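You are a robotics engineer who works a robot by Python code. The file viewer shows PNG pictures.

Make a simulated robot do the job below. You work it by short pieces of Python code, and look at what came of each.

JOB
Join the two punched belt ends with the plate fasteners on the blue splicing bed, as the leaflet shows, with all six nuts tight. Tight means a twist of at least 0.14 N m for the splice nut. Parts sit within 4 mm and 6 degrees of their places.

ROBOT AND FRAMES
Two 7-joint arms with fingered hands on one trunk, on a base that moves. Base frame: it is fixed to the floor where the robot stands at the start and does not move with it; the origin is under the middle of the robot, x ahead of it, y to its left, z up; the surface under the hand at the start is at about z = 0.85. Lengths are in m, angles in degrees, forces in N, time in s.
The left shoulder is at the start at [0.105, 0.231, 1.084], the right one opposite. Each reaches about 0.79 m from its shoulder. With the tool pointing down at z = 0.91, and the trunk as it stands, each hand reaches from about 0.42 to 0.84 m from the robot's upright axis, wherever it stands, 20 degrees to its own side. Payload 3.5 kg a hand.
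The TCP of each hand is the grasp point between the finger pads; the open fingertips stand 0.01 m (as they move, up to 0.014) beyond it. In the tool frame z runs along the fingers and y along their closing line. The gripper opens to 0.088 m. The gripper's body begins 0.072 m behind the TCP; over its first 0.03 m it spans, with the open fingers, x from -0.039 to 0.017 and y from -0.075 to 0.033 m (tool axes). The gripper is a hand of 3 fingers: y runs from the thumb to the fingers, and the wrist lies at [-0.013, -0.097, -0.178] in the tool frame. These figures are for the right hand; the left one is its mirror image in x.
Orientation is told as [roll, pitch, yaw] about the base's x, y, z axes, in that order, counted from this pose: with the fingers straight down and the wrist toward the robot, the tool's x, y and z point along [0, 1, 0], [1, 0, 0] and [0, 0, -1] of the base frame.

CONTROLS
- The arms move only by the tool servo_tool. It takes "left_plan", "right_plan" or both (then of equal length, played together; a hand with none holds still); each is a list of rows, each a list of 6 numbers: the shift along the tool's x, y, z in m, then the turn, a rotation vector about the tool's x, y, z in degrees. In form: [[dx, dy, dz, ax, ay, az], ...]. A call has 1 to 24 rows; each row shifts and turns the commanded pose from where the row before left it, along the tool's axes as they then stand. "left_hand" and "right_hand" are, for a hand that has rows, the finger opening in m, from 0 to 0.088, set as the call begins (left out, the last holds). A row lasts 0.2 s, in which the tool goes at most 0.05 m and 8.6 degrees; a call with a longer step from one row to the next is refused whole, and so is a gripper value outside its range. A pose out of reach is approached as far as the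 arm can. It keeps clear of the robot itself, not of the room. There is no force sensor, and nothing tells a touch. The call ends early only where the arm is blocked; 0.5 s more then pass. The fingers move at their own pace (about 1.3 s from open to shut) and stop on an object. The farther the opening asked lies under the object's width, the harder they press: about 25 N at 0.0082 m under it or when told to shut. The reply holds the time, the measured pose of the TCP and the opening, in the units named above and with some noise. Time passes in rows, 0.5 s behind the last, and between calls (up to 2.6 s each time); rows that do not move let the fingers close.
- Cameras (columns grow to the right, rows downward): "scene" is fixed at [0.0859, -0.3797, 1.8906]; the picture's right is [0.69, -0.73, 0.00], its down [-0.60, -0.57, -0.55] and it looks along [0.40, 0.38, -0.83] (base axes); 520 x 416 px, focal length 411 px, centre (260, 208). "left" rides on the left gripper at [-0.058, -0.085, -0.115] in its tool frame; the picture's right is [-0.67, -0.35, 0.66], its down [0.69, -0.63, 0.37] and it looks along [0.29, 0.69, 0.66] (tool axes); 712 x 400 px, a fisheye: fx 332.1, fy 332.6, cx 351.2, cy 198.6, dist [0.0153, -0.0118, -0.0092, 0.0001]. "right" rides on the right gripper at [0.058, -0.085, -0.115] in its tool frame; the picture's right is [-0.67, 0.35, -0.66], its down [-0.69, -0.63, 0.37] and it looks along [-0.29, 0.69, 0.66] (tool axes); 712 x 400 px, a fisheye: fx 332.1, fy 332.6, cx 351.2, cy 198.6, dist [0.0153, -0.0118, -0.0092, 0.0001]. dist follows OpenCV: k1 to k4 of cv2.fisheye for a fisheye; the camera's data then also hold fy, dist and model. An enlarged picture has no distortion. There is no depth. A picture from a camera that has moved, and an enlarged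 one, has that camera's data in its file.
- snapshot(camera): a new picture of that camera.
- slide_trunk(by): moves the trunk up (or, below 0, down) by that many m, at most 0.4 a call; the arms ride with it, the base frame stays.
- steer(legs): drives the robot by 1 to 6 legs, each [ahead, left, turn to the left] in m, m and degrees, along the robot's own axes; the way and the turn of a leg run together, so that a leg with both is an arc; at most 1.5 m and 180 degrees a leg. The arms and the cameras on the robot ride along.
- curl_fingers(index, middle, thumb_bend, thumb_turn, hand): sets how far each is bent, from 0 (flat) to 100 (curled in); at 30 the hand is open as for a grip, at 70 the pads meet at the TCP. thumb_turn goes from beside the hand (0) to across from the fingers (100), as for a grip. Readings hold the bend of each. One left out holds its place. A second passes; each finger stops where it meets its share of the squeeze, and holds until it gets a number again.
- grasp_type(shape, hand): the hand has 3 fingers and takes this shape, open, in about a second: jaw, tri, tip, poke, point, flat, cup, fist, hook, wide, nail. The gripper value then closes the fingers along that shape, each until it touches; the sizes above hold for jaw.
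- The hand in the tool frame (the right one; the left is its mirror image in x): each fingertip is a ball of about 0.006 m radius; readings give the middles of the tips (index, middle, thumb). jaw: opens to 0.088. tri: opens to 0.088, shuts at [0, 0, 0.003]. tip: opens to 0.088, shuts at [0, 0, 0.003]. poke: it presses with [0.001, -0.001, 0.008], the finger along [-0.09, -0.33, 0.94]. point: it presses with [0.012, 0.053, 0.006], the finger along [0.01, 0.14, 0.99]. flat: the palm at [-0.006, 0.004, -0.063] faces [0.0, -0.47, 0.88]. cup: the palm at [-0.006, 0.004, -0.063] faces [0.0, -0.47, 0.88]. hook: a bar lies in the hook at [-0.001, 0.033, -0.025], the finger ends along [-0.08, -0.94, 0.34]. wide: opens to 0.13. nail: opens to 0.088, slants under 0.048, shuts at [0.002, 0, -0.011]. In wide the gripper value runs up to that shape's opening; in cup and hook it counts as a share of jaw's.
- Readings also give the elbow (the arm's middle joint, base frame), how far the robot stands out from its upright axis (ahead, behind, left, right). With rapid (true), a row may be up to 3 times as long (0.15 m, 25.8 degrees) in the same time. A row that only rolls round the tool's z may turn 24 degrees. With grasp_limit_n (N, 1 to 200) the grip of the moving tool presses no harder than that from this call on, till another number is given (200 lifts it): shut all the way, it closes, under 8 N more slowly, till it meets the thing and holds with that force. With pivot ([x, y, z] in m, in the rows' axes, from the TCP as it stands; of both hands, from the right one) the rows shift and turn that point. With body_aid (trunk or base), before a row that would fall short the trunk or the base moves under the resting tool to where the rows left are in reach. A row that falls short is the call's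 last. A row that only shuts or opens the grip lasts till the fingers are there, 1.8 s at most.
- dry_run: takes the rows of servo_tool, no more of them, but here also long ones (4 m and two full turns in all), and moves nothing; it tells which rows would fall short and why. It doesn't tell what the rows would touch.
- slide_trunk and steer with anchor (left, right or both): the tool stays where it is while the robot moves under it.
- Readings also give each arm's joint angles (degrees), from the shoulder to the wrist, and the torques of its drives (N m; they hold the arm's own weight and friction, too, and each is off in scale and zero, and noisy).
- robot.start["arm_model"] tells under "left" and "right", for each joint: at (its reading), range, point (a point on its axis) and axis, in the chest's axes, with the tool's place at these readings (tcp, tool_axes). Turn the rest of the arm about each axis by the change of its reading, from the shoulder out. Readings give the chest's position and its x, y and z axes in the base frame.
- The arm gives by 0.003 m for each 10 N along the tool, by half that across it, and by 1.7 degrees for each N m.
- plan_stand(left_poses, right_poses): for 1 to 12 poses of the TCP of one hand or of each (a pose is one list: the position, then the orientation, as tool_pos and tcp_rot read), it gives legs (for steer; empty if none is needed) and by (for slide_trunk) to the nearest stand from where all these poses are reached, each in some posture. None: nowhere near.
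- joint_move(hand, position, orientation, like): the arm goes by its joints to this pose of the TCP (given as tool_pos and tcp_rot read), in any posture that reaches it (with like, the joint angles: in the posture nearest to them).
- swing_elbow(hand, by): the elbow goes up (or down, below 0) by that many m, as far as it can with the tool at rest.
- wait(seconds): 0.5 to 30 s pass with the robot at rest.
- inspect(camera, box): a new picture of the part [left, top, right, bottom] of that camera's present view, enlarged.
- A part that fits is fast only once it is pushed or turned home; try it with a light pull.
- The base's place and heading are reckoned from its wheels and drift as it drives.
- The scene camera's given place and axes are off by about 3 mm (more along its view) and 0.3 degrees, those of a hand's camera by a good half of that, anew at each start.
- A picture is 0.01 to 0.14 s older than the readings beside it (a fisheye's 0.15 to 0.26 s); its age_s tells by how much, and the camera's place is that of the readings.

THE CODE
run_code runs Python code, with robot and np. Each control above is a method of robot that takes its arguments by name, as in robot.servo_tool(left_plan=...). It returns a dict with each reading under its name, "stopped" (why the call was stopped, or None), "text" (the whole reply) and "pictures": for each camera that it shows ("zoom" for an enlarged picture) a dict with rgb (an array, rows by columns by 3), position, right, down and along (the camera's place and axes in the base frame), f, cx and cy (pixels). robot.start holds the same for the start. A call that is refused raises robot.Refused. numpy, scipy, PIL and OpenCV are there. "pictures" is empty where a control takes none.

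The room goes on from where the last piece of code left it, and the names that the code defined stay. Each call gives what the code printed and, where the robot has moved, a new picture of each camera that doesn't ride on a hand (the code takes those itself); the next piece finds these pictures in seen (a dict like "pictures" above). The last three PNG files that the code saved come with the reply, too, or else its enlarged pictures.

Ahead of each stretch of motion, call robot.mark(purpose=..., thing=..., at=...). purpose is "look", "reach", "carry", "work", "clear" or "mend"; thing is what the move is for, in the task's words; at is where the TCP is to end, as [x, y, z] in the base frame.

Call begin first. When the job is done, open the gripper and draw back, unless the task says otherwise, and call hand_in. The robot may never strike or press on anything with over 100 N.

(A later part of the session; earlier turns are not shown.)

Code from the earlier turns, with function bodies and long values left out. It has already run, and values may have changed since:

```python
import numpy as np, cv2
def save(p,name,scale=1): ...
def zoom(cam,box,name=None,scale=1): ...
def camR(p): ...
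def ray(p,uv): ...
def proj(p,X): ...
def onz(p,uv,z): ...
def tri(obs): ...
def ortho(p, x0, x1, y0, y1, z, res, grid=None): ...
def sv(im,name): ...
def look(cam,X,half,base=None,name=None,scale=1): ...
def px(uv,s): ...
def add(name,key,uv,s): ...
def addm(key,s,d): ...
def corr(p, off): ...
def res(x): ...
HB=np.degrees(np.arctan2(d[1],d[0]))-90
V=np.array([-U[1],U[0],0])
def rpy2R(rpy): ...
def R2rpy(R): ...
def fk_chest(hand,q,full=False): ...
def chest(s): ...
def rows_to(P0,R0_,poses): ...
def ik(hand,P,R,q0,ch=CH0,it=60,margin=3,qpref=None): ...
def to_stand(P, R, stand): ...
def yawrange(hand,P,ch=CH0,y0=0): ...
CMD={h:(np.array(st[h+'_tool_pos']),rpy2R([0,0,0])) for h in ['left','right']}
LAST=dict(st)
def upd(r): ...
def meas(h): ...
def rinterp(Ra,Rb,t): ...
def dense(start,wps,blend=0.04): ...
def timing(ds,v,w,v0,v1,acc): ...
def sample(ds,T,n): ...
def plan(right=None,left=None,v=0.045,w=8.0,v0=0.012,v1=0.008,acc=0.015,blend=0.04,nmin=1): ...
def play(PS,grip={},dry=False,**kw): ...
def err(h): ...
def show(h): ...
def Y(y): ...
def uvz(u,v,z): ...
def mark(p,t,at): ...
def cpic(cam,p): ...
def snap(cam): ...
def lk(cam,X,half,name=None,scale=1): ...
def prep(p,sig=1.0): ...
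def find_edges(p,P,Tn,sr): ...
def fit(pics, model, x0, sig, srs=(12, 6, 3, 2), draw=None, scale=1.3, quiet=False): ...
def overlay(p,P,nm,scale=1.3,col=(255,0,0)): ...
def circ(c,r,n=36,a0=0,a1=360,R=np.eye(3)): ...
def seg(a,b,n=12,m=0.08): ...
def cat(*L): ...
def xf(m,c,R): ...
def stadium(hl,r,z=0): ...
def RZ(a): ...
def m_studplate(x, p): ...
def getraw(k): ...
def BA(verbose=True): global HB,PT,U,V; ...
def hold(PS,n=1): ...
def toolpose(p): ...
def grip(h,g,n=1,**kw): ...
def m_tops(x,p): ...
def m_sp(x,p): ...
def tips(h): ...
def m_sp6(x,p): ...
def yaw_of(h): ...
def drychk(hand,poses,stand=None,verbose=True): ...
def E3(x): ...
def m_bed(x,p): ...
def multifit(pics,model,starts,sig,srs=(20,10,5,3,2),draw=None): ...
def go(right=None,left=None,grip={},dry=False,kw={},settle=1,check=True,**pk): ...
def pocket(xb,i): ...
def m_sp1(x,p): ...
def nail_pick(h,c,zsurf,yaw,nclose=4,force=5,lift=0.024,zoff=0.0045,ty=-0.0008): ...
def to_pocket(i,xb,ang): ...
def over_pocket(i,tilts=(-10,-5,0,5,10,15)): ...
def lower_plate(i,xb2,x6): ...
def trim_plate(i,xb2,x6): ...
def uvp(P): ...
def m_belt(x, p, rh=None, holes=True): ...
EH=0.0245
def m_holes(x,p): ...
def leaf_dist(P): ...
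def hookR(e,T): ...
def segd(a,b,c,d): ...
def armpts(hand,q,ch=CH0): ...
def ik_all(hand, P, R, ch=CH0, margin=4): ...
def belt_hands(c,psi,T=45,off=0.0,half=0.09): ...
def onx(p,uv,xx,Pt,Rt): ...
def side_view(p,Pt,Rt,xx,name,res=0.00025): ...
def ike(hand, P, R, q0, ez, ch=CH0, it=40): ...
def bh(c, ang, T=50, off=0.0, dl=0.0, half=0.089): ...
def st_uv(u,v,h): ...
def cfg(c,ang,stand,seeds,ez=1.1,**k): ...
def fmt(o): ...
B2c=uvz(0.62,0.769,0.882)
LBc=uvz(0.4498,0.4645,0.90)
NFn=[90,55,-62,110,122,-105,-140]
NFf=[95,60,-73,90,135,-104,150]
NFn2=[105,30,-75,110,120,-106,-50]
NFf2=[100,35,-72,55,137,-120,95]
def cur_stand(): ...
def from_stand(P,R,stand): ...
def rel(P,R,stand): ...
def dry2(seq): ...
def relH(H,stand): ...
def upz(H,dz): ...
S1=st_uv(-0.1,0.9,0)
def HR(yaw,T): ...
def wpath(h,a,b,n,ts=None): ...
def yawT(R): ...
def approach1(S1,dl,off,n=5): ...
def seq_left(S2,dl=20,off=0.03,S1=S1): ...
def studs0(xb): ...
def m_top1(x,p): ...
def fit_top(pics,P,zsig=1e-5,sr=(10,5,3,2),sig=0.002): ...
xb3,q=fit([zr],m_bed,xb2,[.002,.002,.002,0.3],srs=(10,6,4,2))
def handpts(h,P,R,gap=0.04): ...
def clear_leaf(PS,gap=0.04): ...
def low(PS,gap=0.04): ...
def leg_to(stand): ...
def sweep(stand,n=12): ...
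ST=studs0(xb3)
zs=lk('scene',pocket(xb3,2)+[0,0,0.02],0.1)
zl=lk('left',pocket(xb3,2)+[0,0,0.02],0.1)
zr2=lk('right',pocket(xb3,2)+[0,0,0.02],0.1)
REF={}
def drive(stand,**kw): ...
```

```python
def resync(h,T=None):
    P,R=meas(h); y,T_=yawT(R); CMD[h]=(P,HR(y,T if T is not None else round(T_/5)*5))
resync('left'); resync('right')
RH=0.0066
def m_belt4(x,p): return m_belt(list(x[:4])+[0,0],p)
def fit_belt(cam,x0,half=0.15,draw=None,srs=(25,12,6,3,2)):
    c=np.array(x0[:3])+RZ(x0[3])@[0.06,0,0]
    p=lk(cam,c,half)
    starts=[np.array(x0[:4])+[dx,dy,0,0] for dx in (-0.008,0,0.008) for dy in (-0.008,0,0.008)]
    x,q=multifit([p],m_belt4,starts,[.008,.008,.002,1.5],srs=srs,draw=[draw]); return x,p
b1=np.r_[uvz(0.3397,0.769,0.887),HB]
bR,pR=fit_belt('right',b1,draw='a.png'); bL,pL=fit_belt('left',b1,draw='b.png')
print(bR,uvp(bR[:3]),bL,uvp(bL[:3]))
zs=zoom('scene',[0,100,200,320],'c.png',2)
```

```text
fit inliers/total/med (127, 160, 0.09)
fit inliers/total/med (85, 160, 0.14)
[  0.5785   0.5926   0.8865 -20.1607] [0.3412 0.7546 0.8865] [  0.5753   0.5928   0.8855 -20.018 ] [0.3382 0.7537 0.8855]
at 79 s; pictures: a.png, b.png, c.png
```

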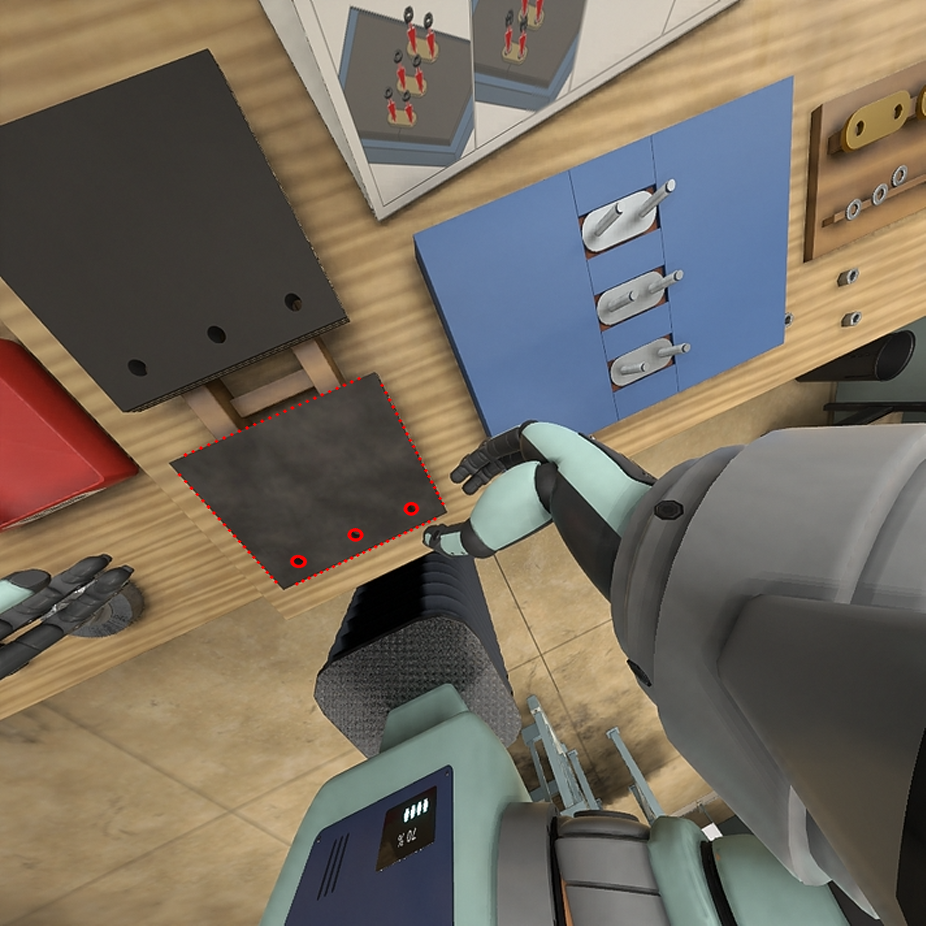

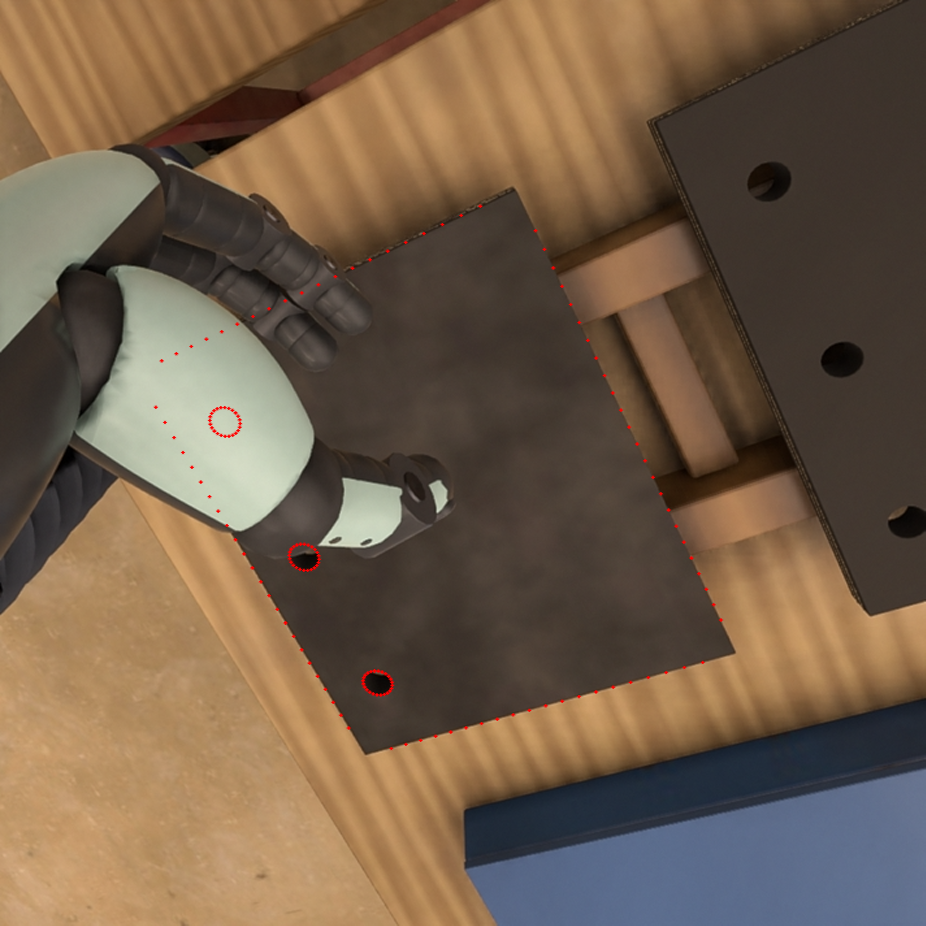

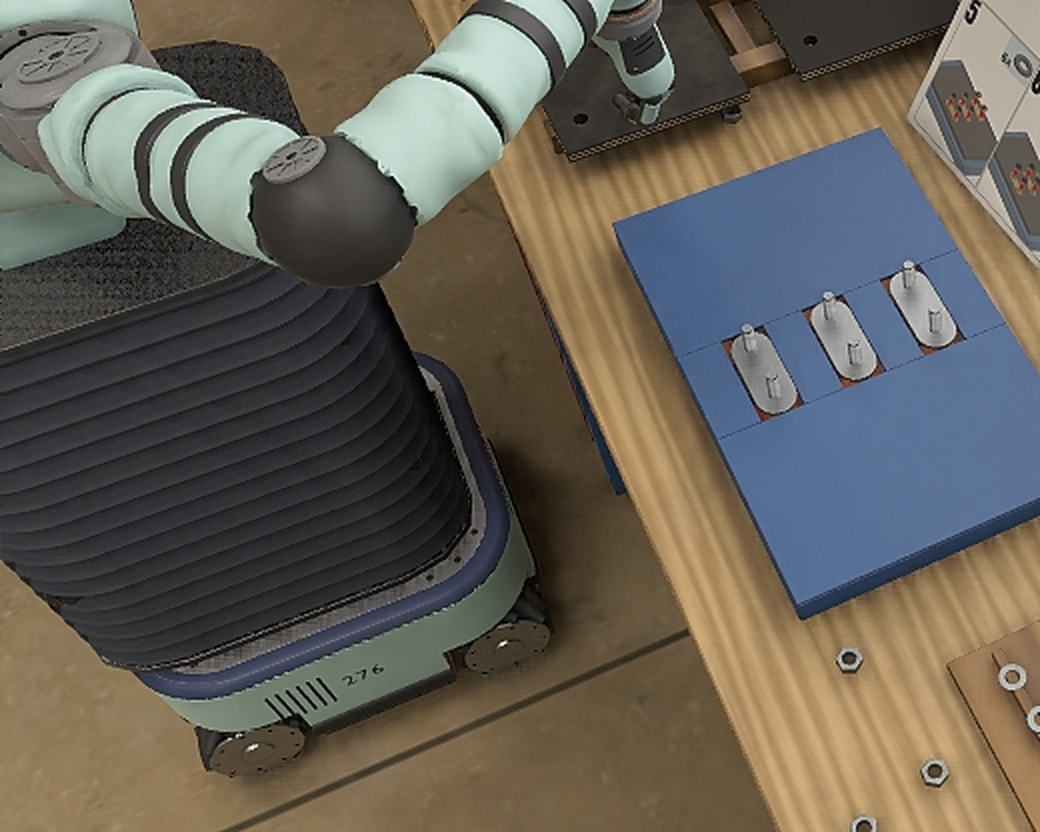

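```python
X,e=tri([(pR,px((330,662),1.3)),(cpic('scene',zs),px((268,55),2))]); print('platform corner',to_stand(X,np.eye(3),cur_stand())[0],e)
def belt_centre(b): return np.array(b[:3])+RZ(b[3])@[0.085-EH,0,-0.005]
def grasp_poses(bL,bR,off,dl,half,dz=0.001):
    return {'left':bh(belt_centre(bL)+[0,0,dz],bL[3],off=off,dl=dl,half=half)['left'],'right':bh(belt_centre(bR)+[0,0,dz],bR[3],off=off,dl=dl,half=half)['right']}
G0=grasp_poses(bL,bR,0.03,20,0.117); G1=grasp_poses(bL,bR,0.03,20,0.108)
wp={h:[(G0[h][0]+[0,0,0.07],G0[h][1]),(G0[h][0]+[0,0,0.006],G0[h][1]),(G1[h][0]+[0,0,0.003],G1[h][1])] for h in G0}
PS=plan(wp['right'],wp['left'],v=0.025,v1=0.003,acc=0.006,blend=[0.02,0.008]); print(low(PS,0.038),clear_leaf(PS))
for h in wp:
    P,r_=handpts(h,*G0[h],0.038); print(h,[ (uvp(p).tolist(),rr) for p,rr in zip(P[:7],r_)])
mark('reach','belt end',grasp_poses(bL,bR,0.03,20,0.091)['right'][0])
r=go(wp['right'],wp['left'],v=0.025,v1=0.003,acc=0.006,blend=[0.02,0.008],settle=2)
def belt_near(cam,x0,draw):
    P,R=meas(cam); c=P*0.75+0.25*belt_centre(x0); c[2]=x0[2]
    p=lk(cam,c,0.085); x,q=fit([p],m_belt4,x0,[.003,.003,.002,0.3],srs=(14,8,4,2),draw=[draw]); 
    t=(tips(cam)-x[:3])@RZ(x[3]); print(cam,x,'tips in belt frame',(t*1000).round(1).tolist()); return x
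bR2=belt_near('right',bR,'a.png'); bL2=belt_near('left',bL,'b.png')
```

```text
platform corner [0.1978 0.1013 0.8119] [np.float64(0.011687606382297351), np.float64(0.011687606382297265)]
{'right': 0.857, 'left': 0.856} {'right': 0.201, 'left': 0.296}
left [([0.4288, 0.8853, 0.8604], np.float64(0.007)), ([0.4156, 0.8805, 0.8604], np.float64(0.007)), ([0.4351, 0.8533, 0.8987], np.float64(0.007)), ([0.4211, 0.9152, 0.8798], np.float64(0.01)), ([0.398, 0.9173, 0.8711], np.float64(0.01)), ([0.4154, 0.9369, 0.9076], np.float64(0.011)), ([0.39, 0.9365, 0.9133], np.float64(0.011))]
right [([0.3807, 0.6263, 0.8614], np.float64(0.007)), ([0.3676, 0.6215, 0.8614], np.float64(0.007)), ([0.3651, 0.6548, 0.8997], np.float64(0.007)), ([0.394, 0.5983, 0.8807], np.float64(0.01)), ([0.3776, 0.5819, 0.872], np.float64(0.01)), ([0.4034, 0.578, 0.9086], np.float64(0.011)), ([0.3837, 0.562, 0.9142], np.float64(0.011))]
right t 80.6 [0.5722, 0.4806, 0.8883] [-0.3, 50.3, -90.3] gap 0.0378 err [ 2.3 -0.1  2.8] [0.3  0.19 0.09]
left t 80.6 [0.6983, 0.664, 0.8847] [0.0, 49.8, 89.6] gap 0.038 err [1.  0.7 0.2] [ 0.2  -0.   -0.38]
fit inliers/total/med (97, 160, 0.2)
right [  0.579    0.5946   0.8868 -20.1591] tips in belt frame [[42.1, -120.6, -19.4], [29.8, -125.4, -20.3], [26.6, -91.1, 20.4]]
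fit inliers/total/med (76, 160, 0.17)
left [  0.5759   0.5939   0.8873 -20.1237] tips in belt frame [[90.8, 122.3, -23.6], [77.5, 118.1, -23.4], [97.1, 90.9, 15.1]]
at 81 s; pictures: scene, a.png, b.png
```

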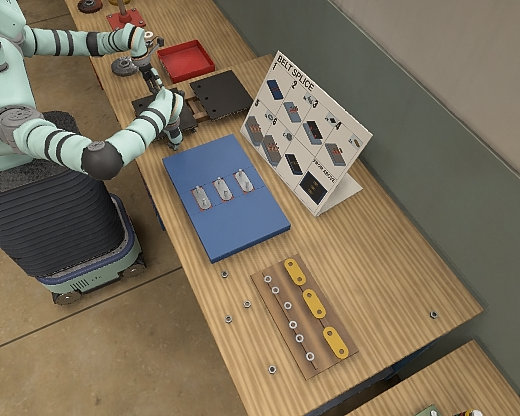

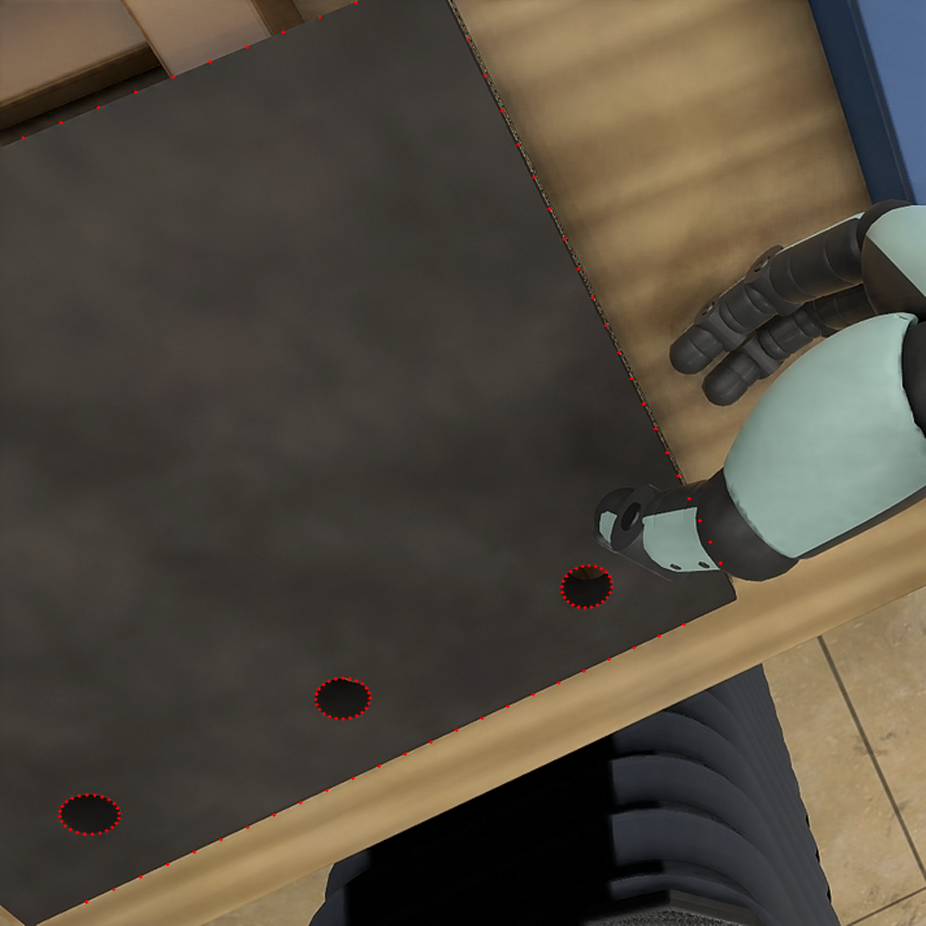

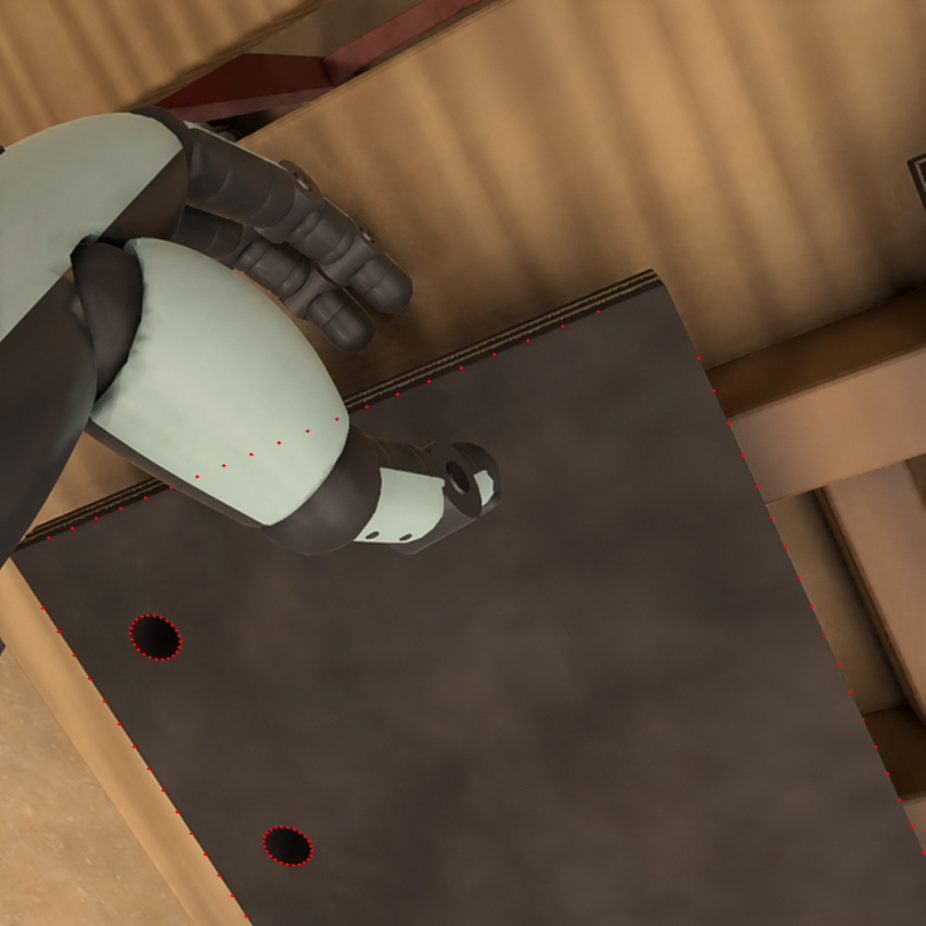

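```python
def relmove(h,Pw,Rw=None):
    # commanded pose that brings the measured pose to Pw
    P,R=meas(h); return (CMD[h][0]+np.array(Pw)-P, CMD[h][1] if Rw is None else Rw)
G=grasp_poses(bL2,bR2,0.03,20,0.091)
r=go([relmove('right',G['right'][0])],[relmove('left',G['left'][0])],v=0.007,v0=0.004,v1=0.003,settle=0)
def grip2(g,n=3,**kw):
    r=upd(robot.servo_tool(left_plan=[[0]*6]*n,right_plan=[[0]*6]*n,left_hand=g,right_hand=g,**kw))
    for h in ('left','right'): show(h); print('  ',LAST[h+'_bend'],LAST[h+'_fingertips'])
grip2(0.0,n=4,grasp_limit_n=12)
bR3=belt_near('right',bR2,'a.png'); bL3=belt_near('left',bL2,'b.png')
TQ0={h:np.array(LAST[h+'_joint torques']) for h in CMD}; print(TQ0)
```

```text
right t 81.7 [0.5751, 0.4988, 0.882] [-0.3, 50.3, -90.2] gap 0.0378 err [1.1 0.  2. ] [0.3  0.19 0.19]
left t 81.7 [0.6921, 0.6481, 0.8829] [0.0, 49.8, 89.6] gap 0.038 err [ 0.8  0.6 -0.2] [ 0.2  -0.   -0.38]
left t 84.0 [0.6921, 0.6478, 0.8825] [0.0, 50.3, 89.6] gap 0.0148 err [ 0.8  0.3 -0.6] [-0.3   0.   -0.38]
   [64.0, 63.0, 64.0, 100.0] [[-0.0052, 0.0134, 0.003], [0.0105, 0.0129, 0.0024], [-0.0004, -0.0124, 0.0016]]
right t 84.0 [0.5753, 0.4989, 0.8818] [-0.4, 50.6, -90.4] gap 0.0145 err [1.3 0.1 1.8] [0.6  0.25 0.07]
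   [65.0, 65.0, 63.0, 100.0] [[0.005, 0.0122, 0.0025], [-0.0103, 0.0107, 0.0026], [0.0006, -0.0141, 0.0013]]
fit inliers/total/med (99, 160, 0.2)
right [  0.5801   0.5946   0.8863 -20.2632] tips in belt frame [[35.3, -95.2, -15.5], [20.6, -99.5, -14.4], [25.8, -81.8, 5.6]]
fit inliers/total/med (71, 160, 0.12)
left [  0.5767   0.5927   0.8863 -20.0443] tips in belt frame [[92.3, 98.9, -16.0], [77.5, 93.8, -15.2], [93.0, 82.8, 4.7]]
{'left': array([16.41,  2.6 ,  7.89,  2.47, -0.12,  0.06,  0.01]), 'right': array([10.47,  4.25,  5.67, -0.46,  0.03,  0.04, -0.06])}
at 84 s; pictures: scene, a.png, b.png
```

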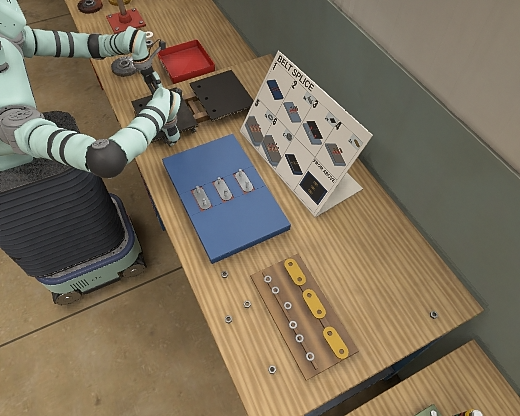

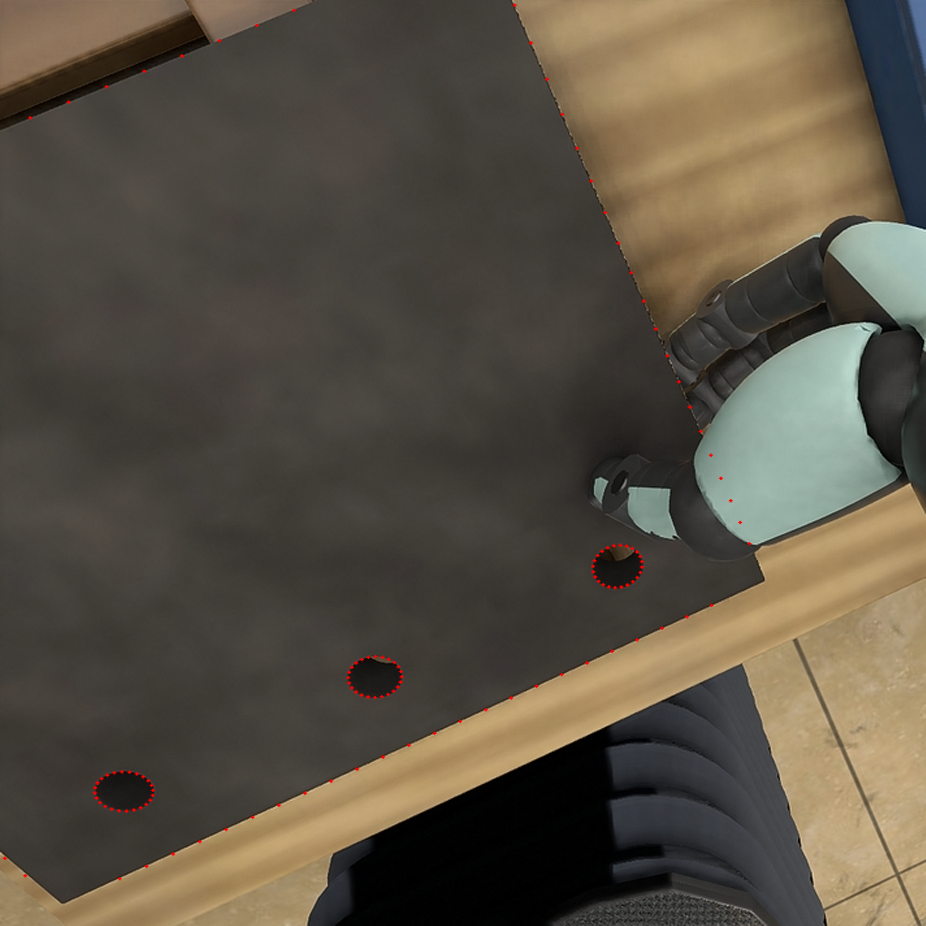

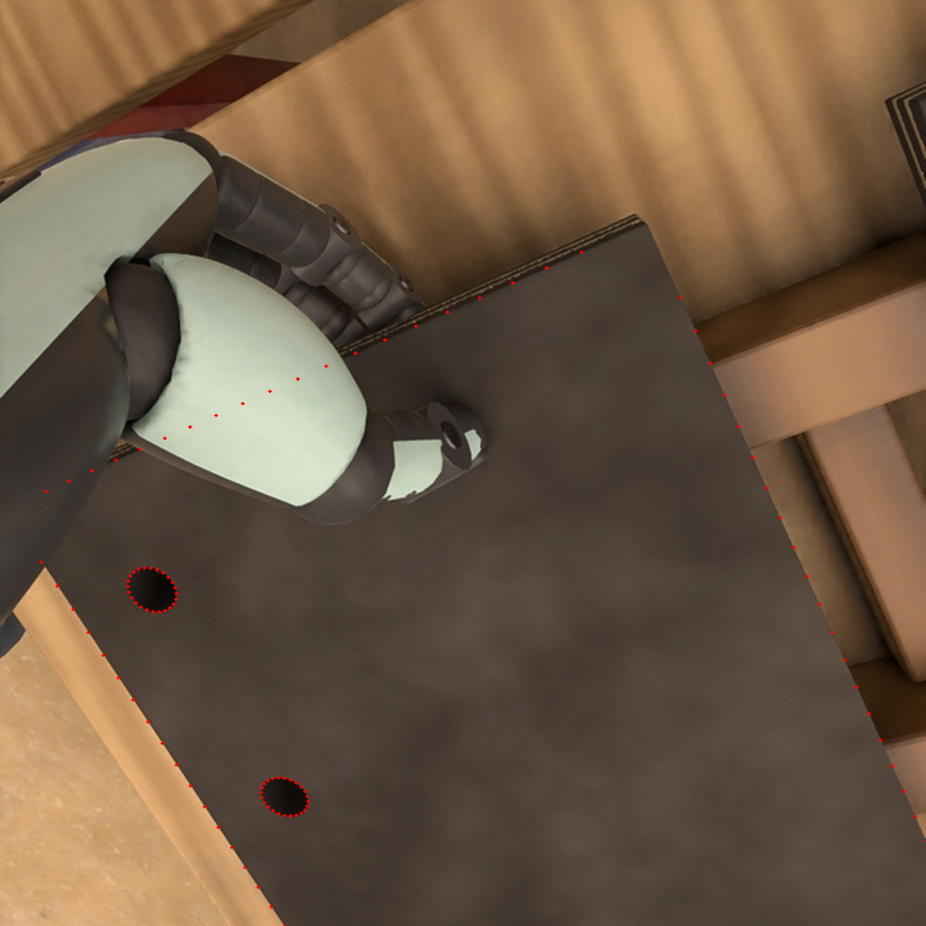

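```python
mark('carry','belt end',bh(LBc,HB+90,off=0.03,dl=20,half=0.091)['right'][0])
r=go([(CMD['right'][0]+[0,0,0.055],CMD['right'][1])],[(CMD['left'][0]+[0,0,0.055],CMD['left'][1])],v=0.014,v0=0.003,v1=0.004,acc=0.004,settle=1)
def belt6(cam,x0,draw=None,half=0.085,srs=(14,8,4,2)):
    P,R=meas(cam); c=P*0.75+0.25*belt_centre(x0); c[2]=x0[2]
    p=lk(cam,c,half); x0=list(x0)+[0,0]*(len(x0)==4)
    x,q=fit([p],m_belt,x0,[.003,.003,.003,1,2,2],srs=srs,draw=[draw]); 
    t=(tips(cam)-x[:3])@E3(x); print(cam,x,'tips in belt frame',(t*1000).round(1).tolist()); return x,p
bR4,_=belt6('right',bR3+[0,0,0.054,0],'a.png'); bL4,_=belt6('left',bL3+[0,0,0.054,0],'b.png')
print({h:np.array(LAST[h+'_joint torques'])-TQ0[h] for h in CMD})
```

```text
right t 85.7 [0.574, 0.4998, 0.935] [-0.2, 50.6, -90.4] gap 0.0144 err [ 0.  1. -0.] [ 0.6   0.12 -0.09]
left t 85.7 [0.6921, 0.6471, 0.9394] [0.0, 50.3, 89.6] gap 0.0145 err [ 0.8 -0.4  1.3] [-0.3   0.   -0.38]
fit inliers/total/med (101, 160, 0.14)
right [  0.5787   0.5939   0.9405 -20.1055  -0.1299  -0.489 ] tips in belt frame [[34.5, -93.7, -17.0], [21.0, -98.9, -17.0], [24.5, -80.7, 2.8]]
fit inliers/total/med (66, 160, 0.23)
left [  0.5771   0.5929   0.9422 -19.8151  -0.3505  -0.3621] tips in belt frame [[92.1, 97.9, -14.6], [78.5, 91.8, -15.4], [92.6, 81.4, 5.0]]
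{'left': array([ 1.3 , -0.02,  0.78, -0.53, -0.07,  0.16,  0.  ]), 'right': array([ 0.31, -0.79,  0.7 , -0.57,  0.15,  0.25, -0.01])}
at 86 s; pictures: scene, a.png, b.png
```

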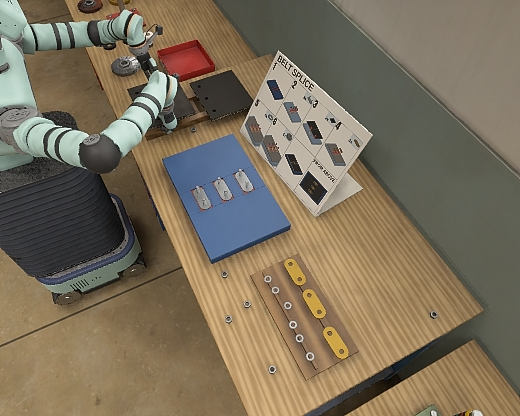

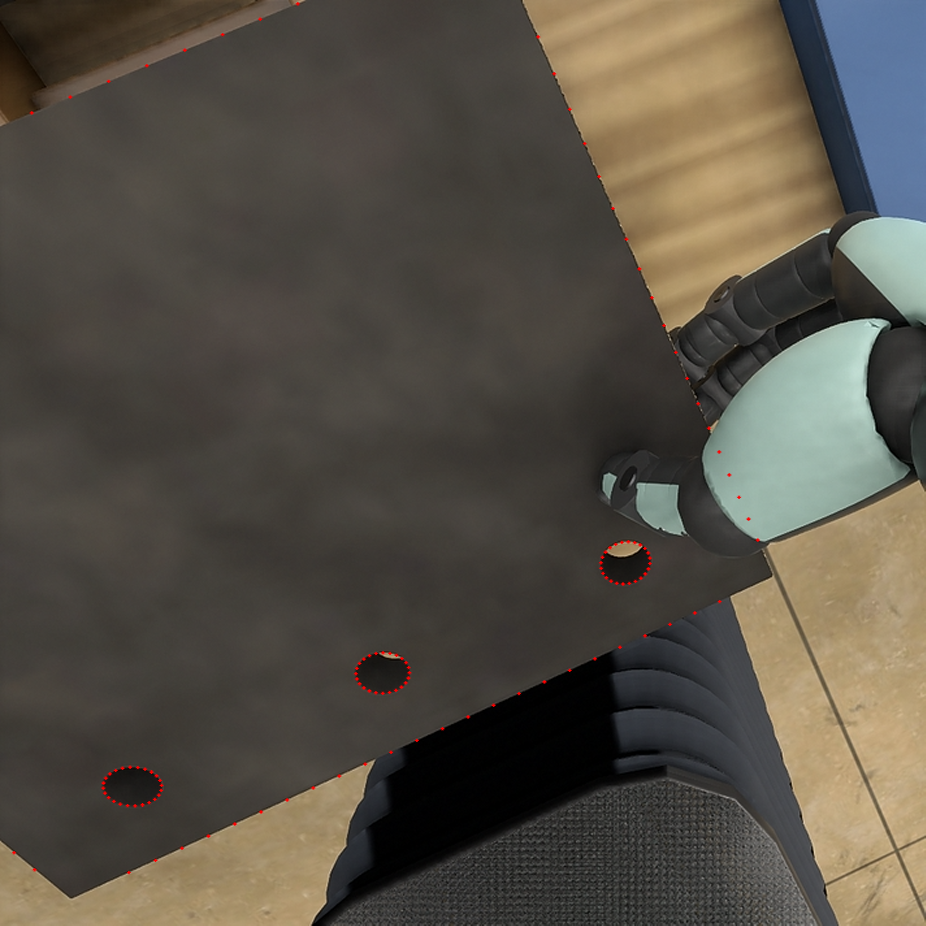

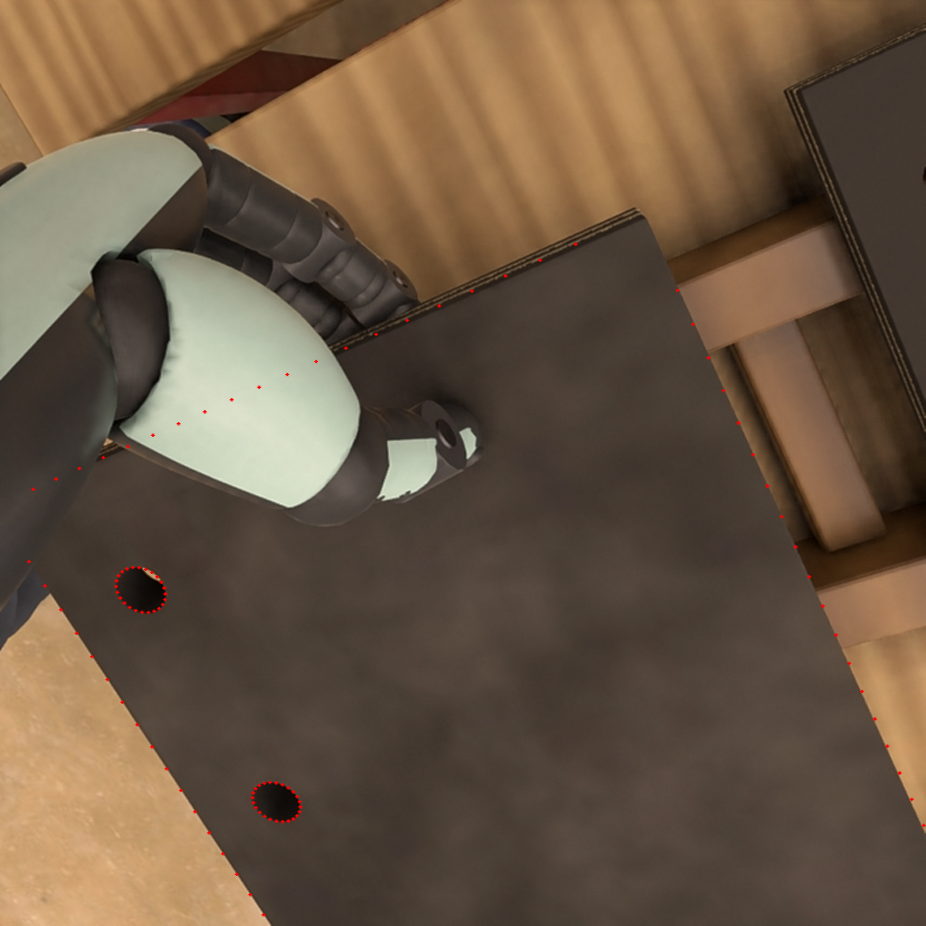

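```python
def rigid(H,c0,c1,ang):
    return {h:(np.array(c1)+RZ(ang)@(H[h][0]-np.array(c0)),RZ(ang)@H[h][1]) for h in H}
def turn_seq(H,c0,c1,ang,n,dz=None):
    return [rigid(H,c0,np.array(c0)+(np.array(c1)-c0)*t+[0,0,dz(t) if dz else 0],ang*t) for t in np.linspace(0,1,n+1)[1:]]
cB=(belt_centre(bR4)+belt_centre(bL4))/2; aB=(bR4[3]+bL4[3])/2
def B2_approach(S,H0,dl=-20,off=0.0,n=4,frame=True):
    pk=upz(relH(bh(B2c,HB,off=off,dl=dl,half=0.117),S) if frame else bh(B2c,HB,off=off,dl=dl,half=0.117),0.08)
    yl,_=yawT(pk['left'][1]); yr,_=yawT(pk['right'][1]); y0l=yawT(H0['left'][1])[0]%360; y0r=yawT(H0['right'][1])[0]
    L=wpath('left',(H0['left'][0],y0l,50),(pk['left'][0],yl,50),n); R=wpath('right',(H0['right'][0],y0r,50),(pk['right'][0],yr%360,50),n)
    return [dict(left=a,right=b) for a,b in zip(L,R)]
for s2 in [(0.01,0.56,0),(0.01,0.53,5),(0.01,0.56,5),(0.0,0.5,10),(0.0,0.55,10)]:
    S2=st_uv(*s2)
    c1,_=rel(LBc+[0,0,0.05],np.eye(3),S2); ang=(HB+90-S2[2]+cur_stand()[2])-aB
    s=turn_seq(dict(CMD),cB,c1,ang,5); s.append(upz(s[-1],-0.05)); H=relH(bh(LBc,HB+90,off=0.03,dl=20,half=0.112),S2); s+=[H,upz(H,0.07)]
    s+=B2_approach(S2,s[-1],n=6); s+=[relH(bh(B2c,HB,dl=-20,half=0.117),S2),relH(bh(B2c,HB,dl=-20,half=0.091),S2),upz(relH(bh(B2c,HB,dl=-20,half=0.091),S2),0.06)]
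    print(s2,round(ang),dry2(s)); print('   ',fmt(cfg(B2c,HB,S2,dict(left=NFf,right=NFn),dl=-20)),'\n   ',fmt(cfg(LBc,HB+90,S2,dict(left=NFn2,right=NFf2),dl=20,off=0.03)))
```

```text
(0.01, 0.56, 0) 89 ['left hand would fall short: row 14, 15, 16, 17 (row 14: joint 6, 7 at its end (1 is at the shoulder); short by 0.061 m and 15.0 degrees; another posture of the arm reaches the last pose; with body_aid the robot looks for a place from which the rows are in reach)']
    l   95   64  -83   60  145 -101  115 | r  110   17  -85   54  128  -83 -167 
    l  109   14  -74  111  125 -120    0 | r  102   42  -78   71  144 -121   72
(0.01, 0.53, 5) 84 ['left hand would fall short: row 14, 15, 16, 17 (row 14: joint 6, 7 at its end (1 is at the shoulder); short by 0.076 m and 18.0 degrees; another posture of the arm reaches the last pose; with body_aid the robot looks for a place from which the rows are in reach)']
    l   99   55  -90   46  150 -103  107 | r  109   20  -85   57  126  -83 -162 
    l  109   15  -74  113  124 -119   -4 | r  100   47  -77   76  144 -120   77
(0.01, 0.56, 5) 84 ['left hand would fall short: row 14, 15, 16, 17 (row 14: joint 6, 7 at its end (1 is at the shoulder); short by 0.068 m and 16.0 degrees; another posture of the arm reaches the last pose; with body_aid the robot looks for a place from which the rows are in reach)']
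    l   99   54  -87   51  148 -102  112 | r  107   26  -83   65  124  -83 -161 
    l  111    9  -74  106  124 -118   -5 | r   99   51  -77   79  144 -121   75
(0.0, 0.5, 10) 79 ['left hand would fall short: row 13, 14, 15, 16, 17 (row 13: joint 6, 7 at its end (1 is at the shoulder); short by 0.009 m and 2.0 degrees; the last pose is in reach with the trunk moved by -0.05 m; with body_aid the robot looks for a place from which the rows are in reach)']
    l none | r  108   22  -85   55  126  -82 -161 
    l  109   16  -74  113  123 -117  -10 | r   99   50  -77   77  145 -120   79
(0.0, 0.55, 10) 79 ['left hand would fall short: row 14, 15, 16, 17 (row 14: joint 6, 7 at its end (1 is at the shoulder); short by 0.084 m and 20.0 degrees; another posture of the arm reaches the last pose; with body_aid the robot looks for a place from which the rows are in reach)']
    l  107   35 -117   26  176 -103   97 | r  105   32  -83   68  123  -83 -159 
    l  112    7  -74  102  122 -117  -12 | r   97   57  -76   82  144 -120   77
at 86 s; pictures: scene
```

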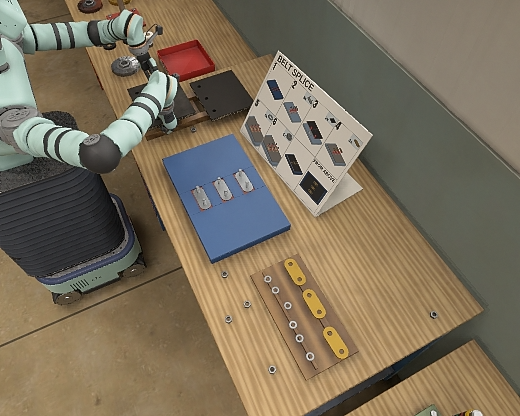

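```python
def B2_approach(S,H0,dl=-20,off=0.0,n=4,frame=True,c=None):
    c=B2c if c is None else c
    pk=upz(relH(bh(c,HB,off=off,dl=dl,half=0.117),S) if frame else bh(c,HB,off=off,dl=dl,half=0.117),0.08)
    yl,_=yawT(pk['left'][1]); yr,_=yawT(pk['right'][1]); y0l=yawT(H0['left'][1])[0]%360; y0r=yawT(H0['right'][1])[0]
    L=wpath('left',(H0['left'][0],y0l,50),(pk['left'][0],yl+360,50),n); R=wpath('right',(H0['right'][0],y0r,50),(pk['right'][0],yr%360,50),n)
    return [dict(left=a,right=b) for a,b in zip(L,R)]
for s2 in [(0.01,0.56,0),(0.01,0.53,5),(0.01,0.56,5),(-0.01,0.55,3),(0.01,0.58,3),(0.01,0.51,3)]:
    S2=st_uv(*s2)
    c1,_=rel(LBc+[0,0,0.05],np.eye(3),S2); ang=(HB+90-S2[2]+cur_stand()[2])-aB
    s=turn_seq(dict(CMD),cB,c1,ang,5); s.append(upz(s[-1],-0.05)); H=relH(bh(LBc,HB+90,off=0.03,dl=20,half=0.112),S2); s+=[H,upz(H,0.07)]
    s+=B2_approach(S2,s[-1],n=6); s+=[relH(bh(B2c,HB,dl=-20,half=0.117),S2),relH(bh(B2c,HB,dl=-20,half=0.091),S2),upz(relH(bh(B2c,HB,dl=-20,half=0.091),S2),0.06)]
    print(s2,round(ang),dry2(s))
```

```text
(0.01, 0.56, 0) 89 ['every row is in reach']
(0.01, 0.53, 5) 84 ['every row is in reach']
(0.01, 0.56, 5) 84 ['every row is in reach']
(-0.01, 0.55, 3) 86 ['every row is in reach']
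(0.01, 0.58, 3) 86 ['every row is in reach']
(0.01, 0.51, 3) 86 ['every row is in reach']
at 86 s; pictures: scene
```

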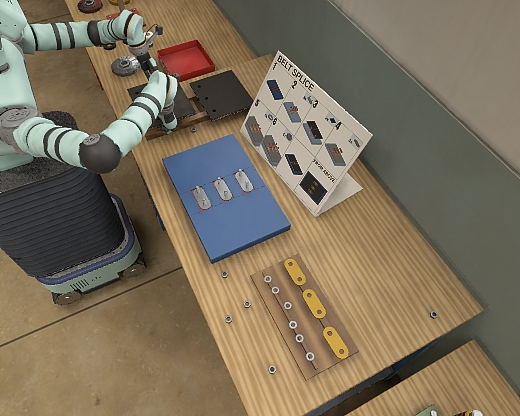

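```python
def ease(n,k=0.2):
    t=np.linspace(0,1,n+1); v=np.minimum(1,np.minimum((t[1:]+t[:-1])/2,1-(t[1:]+t[:-1])/2)/k); s=np.cumsum(v); return s/s[-1]
def two_move(c0,c1,ang,n,settle=1,dry=False,k=0.2,**kw):
    H=dict(CMD); seq=[rigid(H,c0,np.array(c0)+(np.array(c1)-c0)*t,ang*t) for t in ease(n,k)]
    PS=hold({h:[s[h] for s in seq] for h in H},settle)
    t=robot.dry_run(**{h+'_plan':rows_to(*CMD[h],PS[h][:24]) for h in PS})['text']
    if 'short' in t: print(t); raise RuntimeError('not in reach')
    print('leaflet',clear_leaf(PS,0.015),'low',low(PS,0.015))
    if dry: return
    play(PS,**kw); show('left'); show('right')
S2=st_uv(0.005,0.533,3)
c1,_=rel(LBc+[0,0,0.046]-V*0.007,np.eye(3),S2); ang=(HB+90-S2[2]+cur_stand()[2])-aB
two_move(cB,c1,ang,22)
def mv(b,c0,c1,ang): return np.r_[np.array(c1)+RZ(ang)@(np.array(b[:3])-c0),b[3]+ang,b[4:]]
bR5,_=belt6('right',mv(bR4,cB,c1,ang),'a.png'); bL5,_=belt6('left',mv(bL4,cB,c1,ang),'b.png')
print(LAST['left_joint angles'],LAST['right_joint angles'])
sw=sweep(S2); print(leg_to(S2),clear_leaf(sw,0.015),low(sw,0.015))
```

```text
leaflet {'left': 0.301, 'right': 0.158} low {'left': 0.919, 'right': 0.916}
left t 90.7 [0.5193, 0.6729, 0.947] [-0.3, 49.9, 176.3] gap 0.014 err [ 1.1  0.2 -0.7] [0.2  0.09 0.09]
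right t 90.7 [0.6606, 0.5481, 0.9455] [0.1, 49.9, -4.0] gap 0.0144 err [1.2 1.6 0.8] [ 0.06 -0.1  -0.38]
fit inliers/total/med (106, 160, 0.17)
right [ 0.5642  0.5566  0.9487 66.6834  0.024  -0.9615] tips in belt frame [[36.8, -95.9, -14.7], [23.3, -100.9, -14.6], [27.0, -82.5, 4.9]]
fit inliers/total/med (84, 160, 0.08)
left [ 0.5659  0.553   0.9481 66.823  -0.0086 -1.1265] tips in belt frame [[94.0, 98.0, -14.7], [81.1, 92.3, -15.7], [94.8, 81.4, 4.8]]
[120.0, 18.8, -74.3, 111.0, 131.9, -113.5, -8.1] [105.9, 45.4, -77.5, 71.6, 151.5, -127.8, 78.6]
[0.09196544596913697, -0.3480374689988566, 3.5235878268324967] {'left': 0.262, 'right': 0.06} {'left': 0.928, 'right': 0.925}
at 91 s; pictures: scene, a.png, b.png
```

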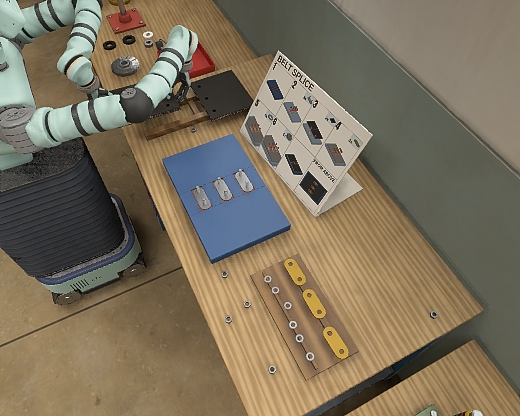

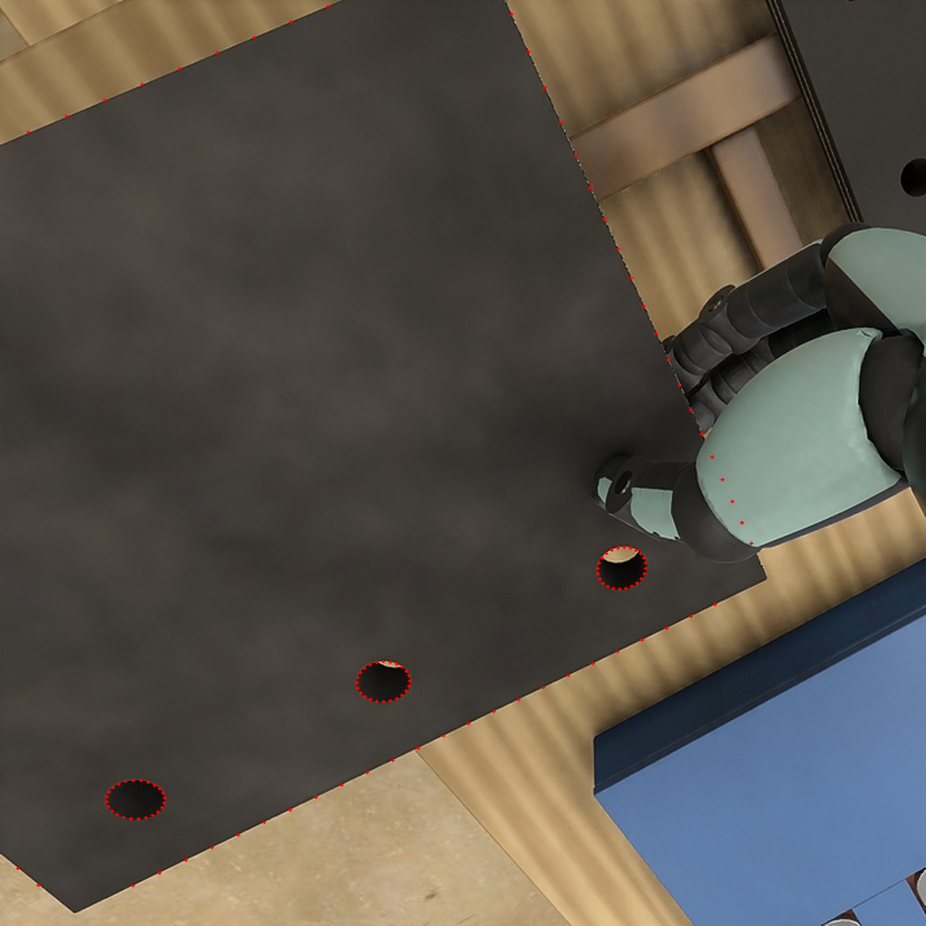

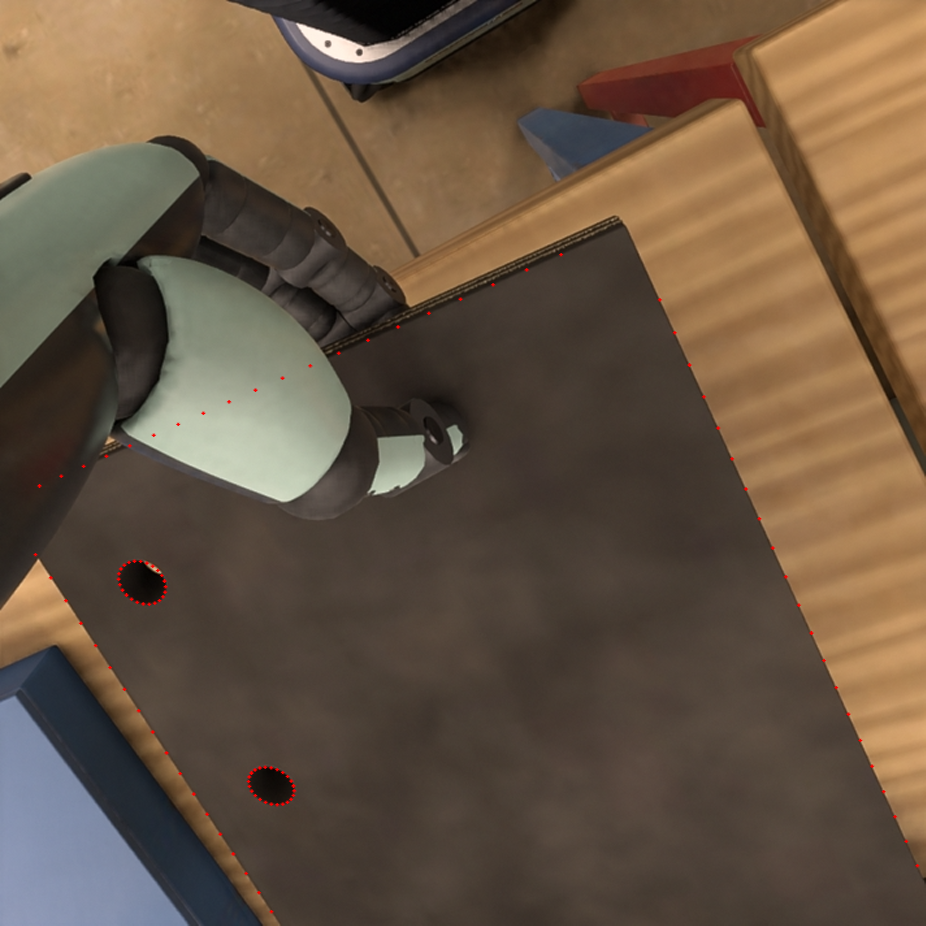

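```python
def drive_hold(stand):
    M0={h:meas(h) for h in CMD}; r=upd(robot.steer(legs=[leg_to(stand)]))
    if 'bump' in r['text'] or 'short' in r['text']: print(r['text'])
    M1={h:meas(h) for h in CMD}
    a=np.mean([(yawT(M1[h][1])[0]-yawT(M0[h][1])[0]+180)%360-180 for h in CMD])
    c0=np.mean([M0[h][0] for h in CMD],0); c1=np.mean([M1[h][0] for h in CMD],0)
    CMD.update(rigid(dict(CMD),c0,c1,a)); print('stand',cur_stand(),np.round(stand,4)); show('left'); show('right')
    return c0,c1,a
m=drive_hold(S2)
bR6,_=belt6('right',mv(bR5,*m),'a.png'); bL6,_=belt6('left',mv(bL5,*m),'b.png')
zs=lk('scene',pocket(xb3,2)+[0,0,0.04],0.12,'c.png',2)
```

```text
stand (0.1834, 0.51, -17.0) [  0.1868   0.4992 -16.9764]
left t 93.1 [0.5023, 0.3418, 0.9472] [0.0, 49.9, -179.9] gap 0.0152 err [ 1.8  0.2 -1.4] [-0.    0.1  -0.23]
right t 93.1 [0.6503, 0.227, 0.947] [-0.3, 50.1, -0.1] gap 0.0144 err [0.4 1.8 1.5] [-0.19  0.1  -0.06]
fit inliers/total/med (97, 160, 0.14)
right [ 0.5551  0.2282  0.95   70.6778 -0.2415 -0.8668] tips in belt frame [[36.2, -94.6, -16.3], [23.3, -99.1, -14.9], [27.0, -80.8, 4.8]]
fit inliers/total/med (63, 160, 0.14)
left [ 0.5563  0.2267  0.9496 70.7176 -0.2803 -0.7765] tips in belt frame [[93.0, 97.0, -14.9], [79.4, 90.8, -15.1], [93.7, 80.4, 4.5]]
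at 93 s; pictures: scene, a.png, b.png, c.png
```

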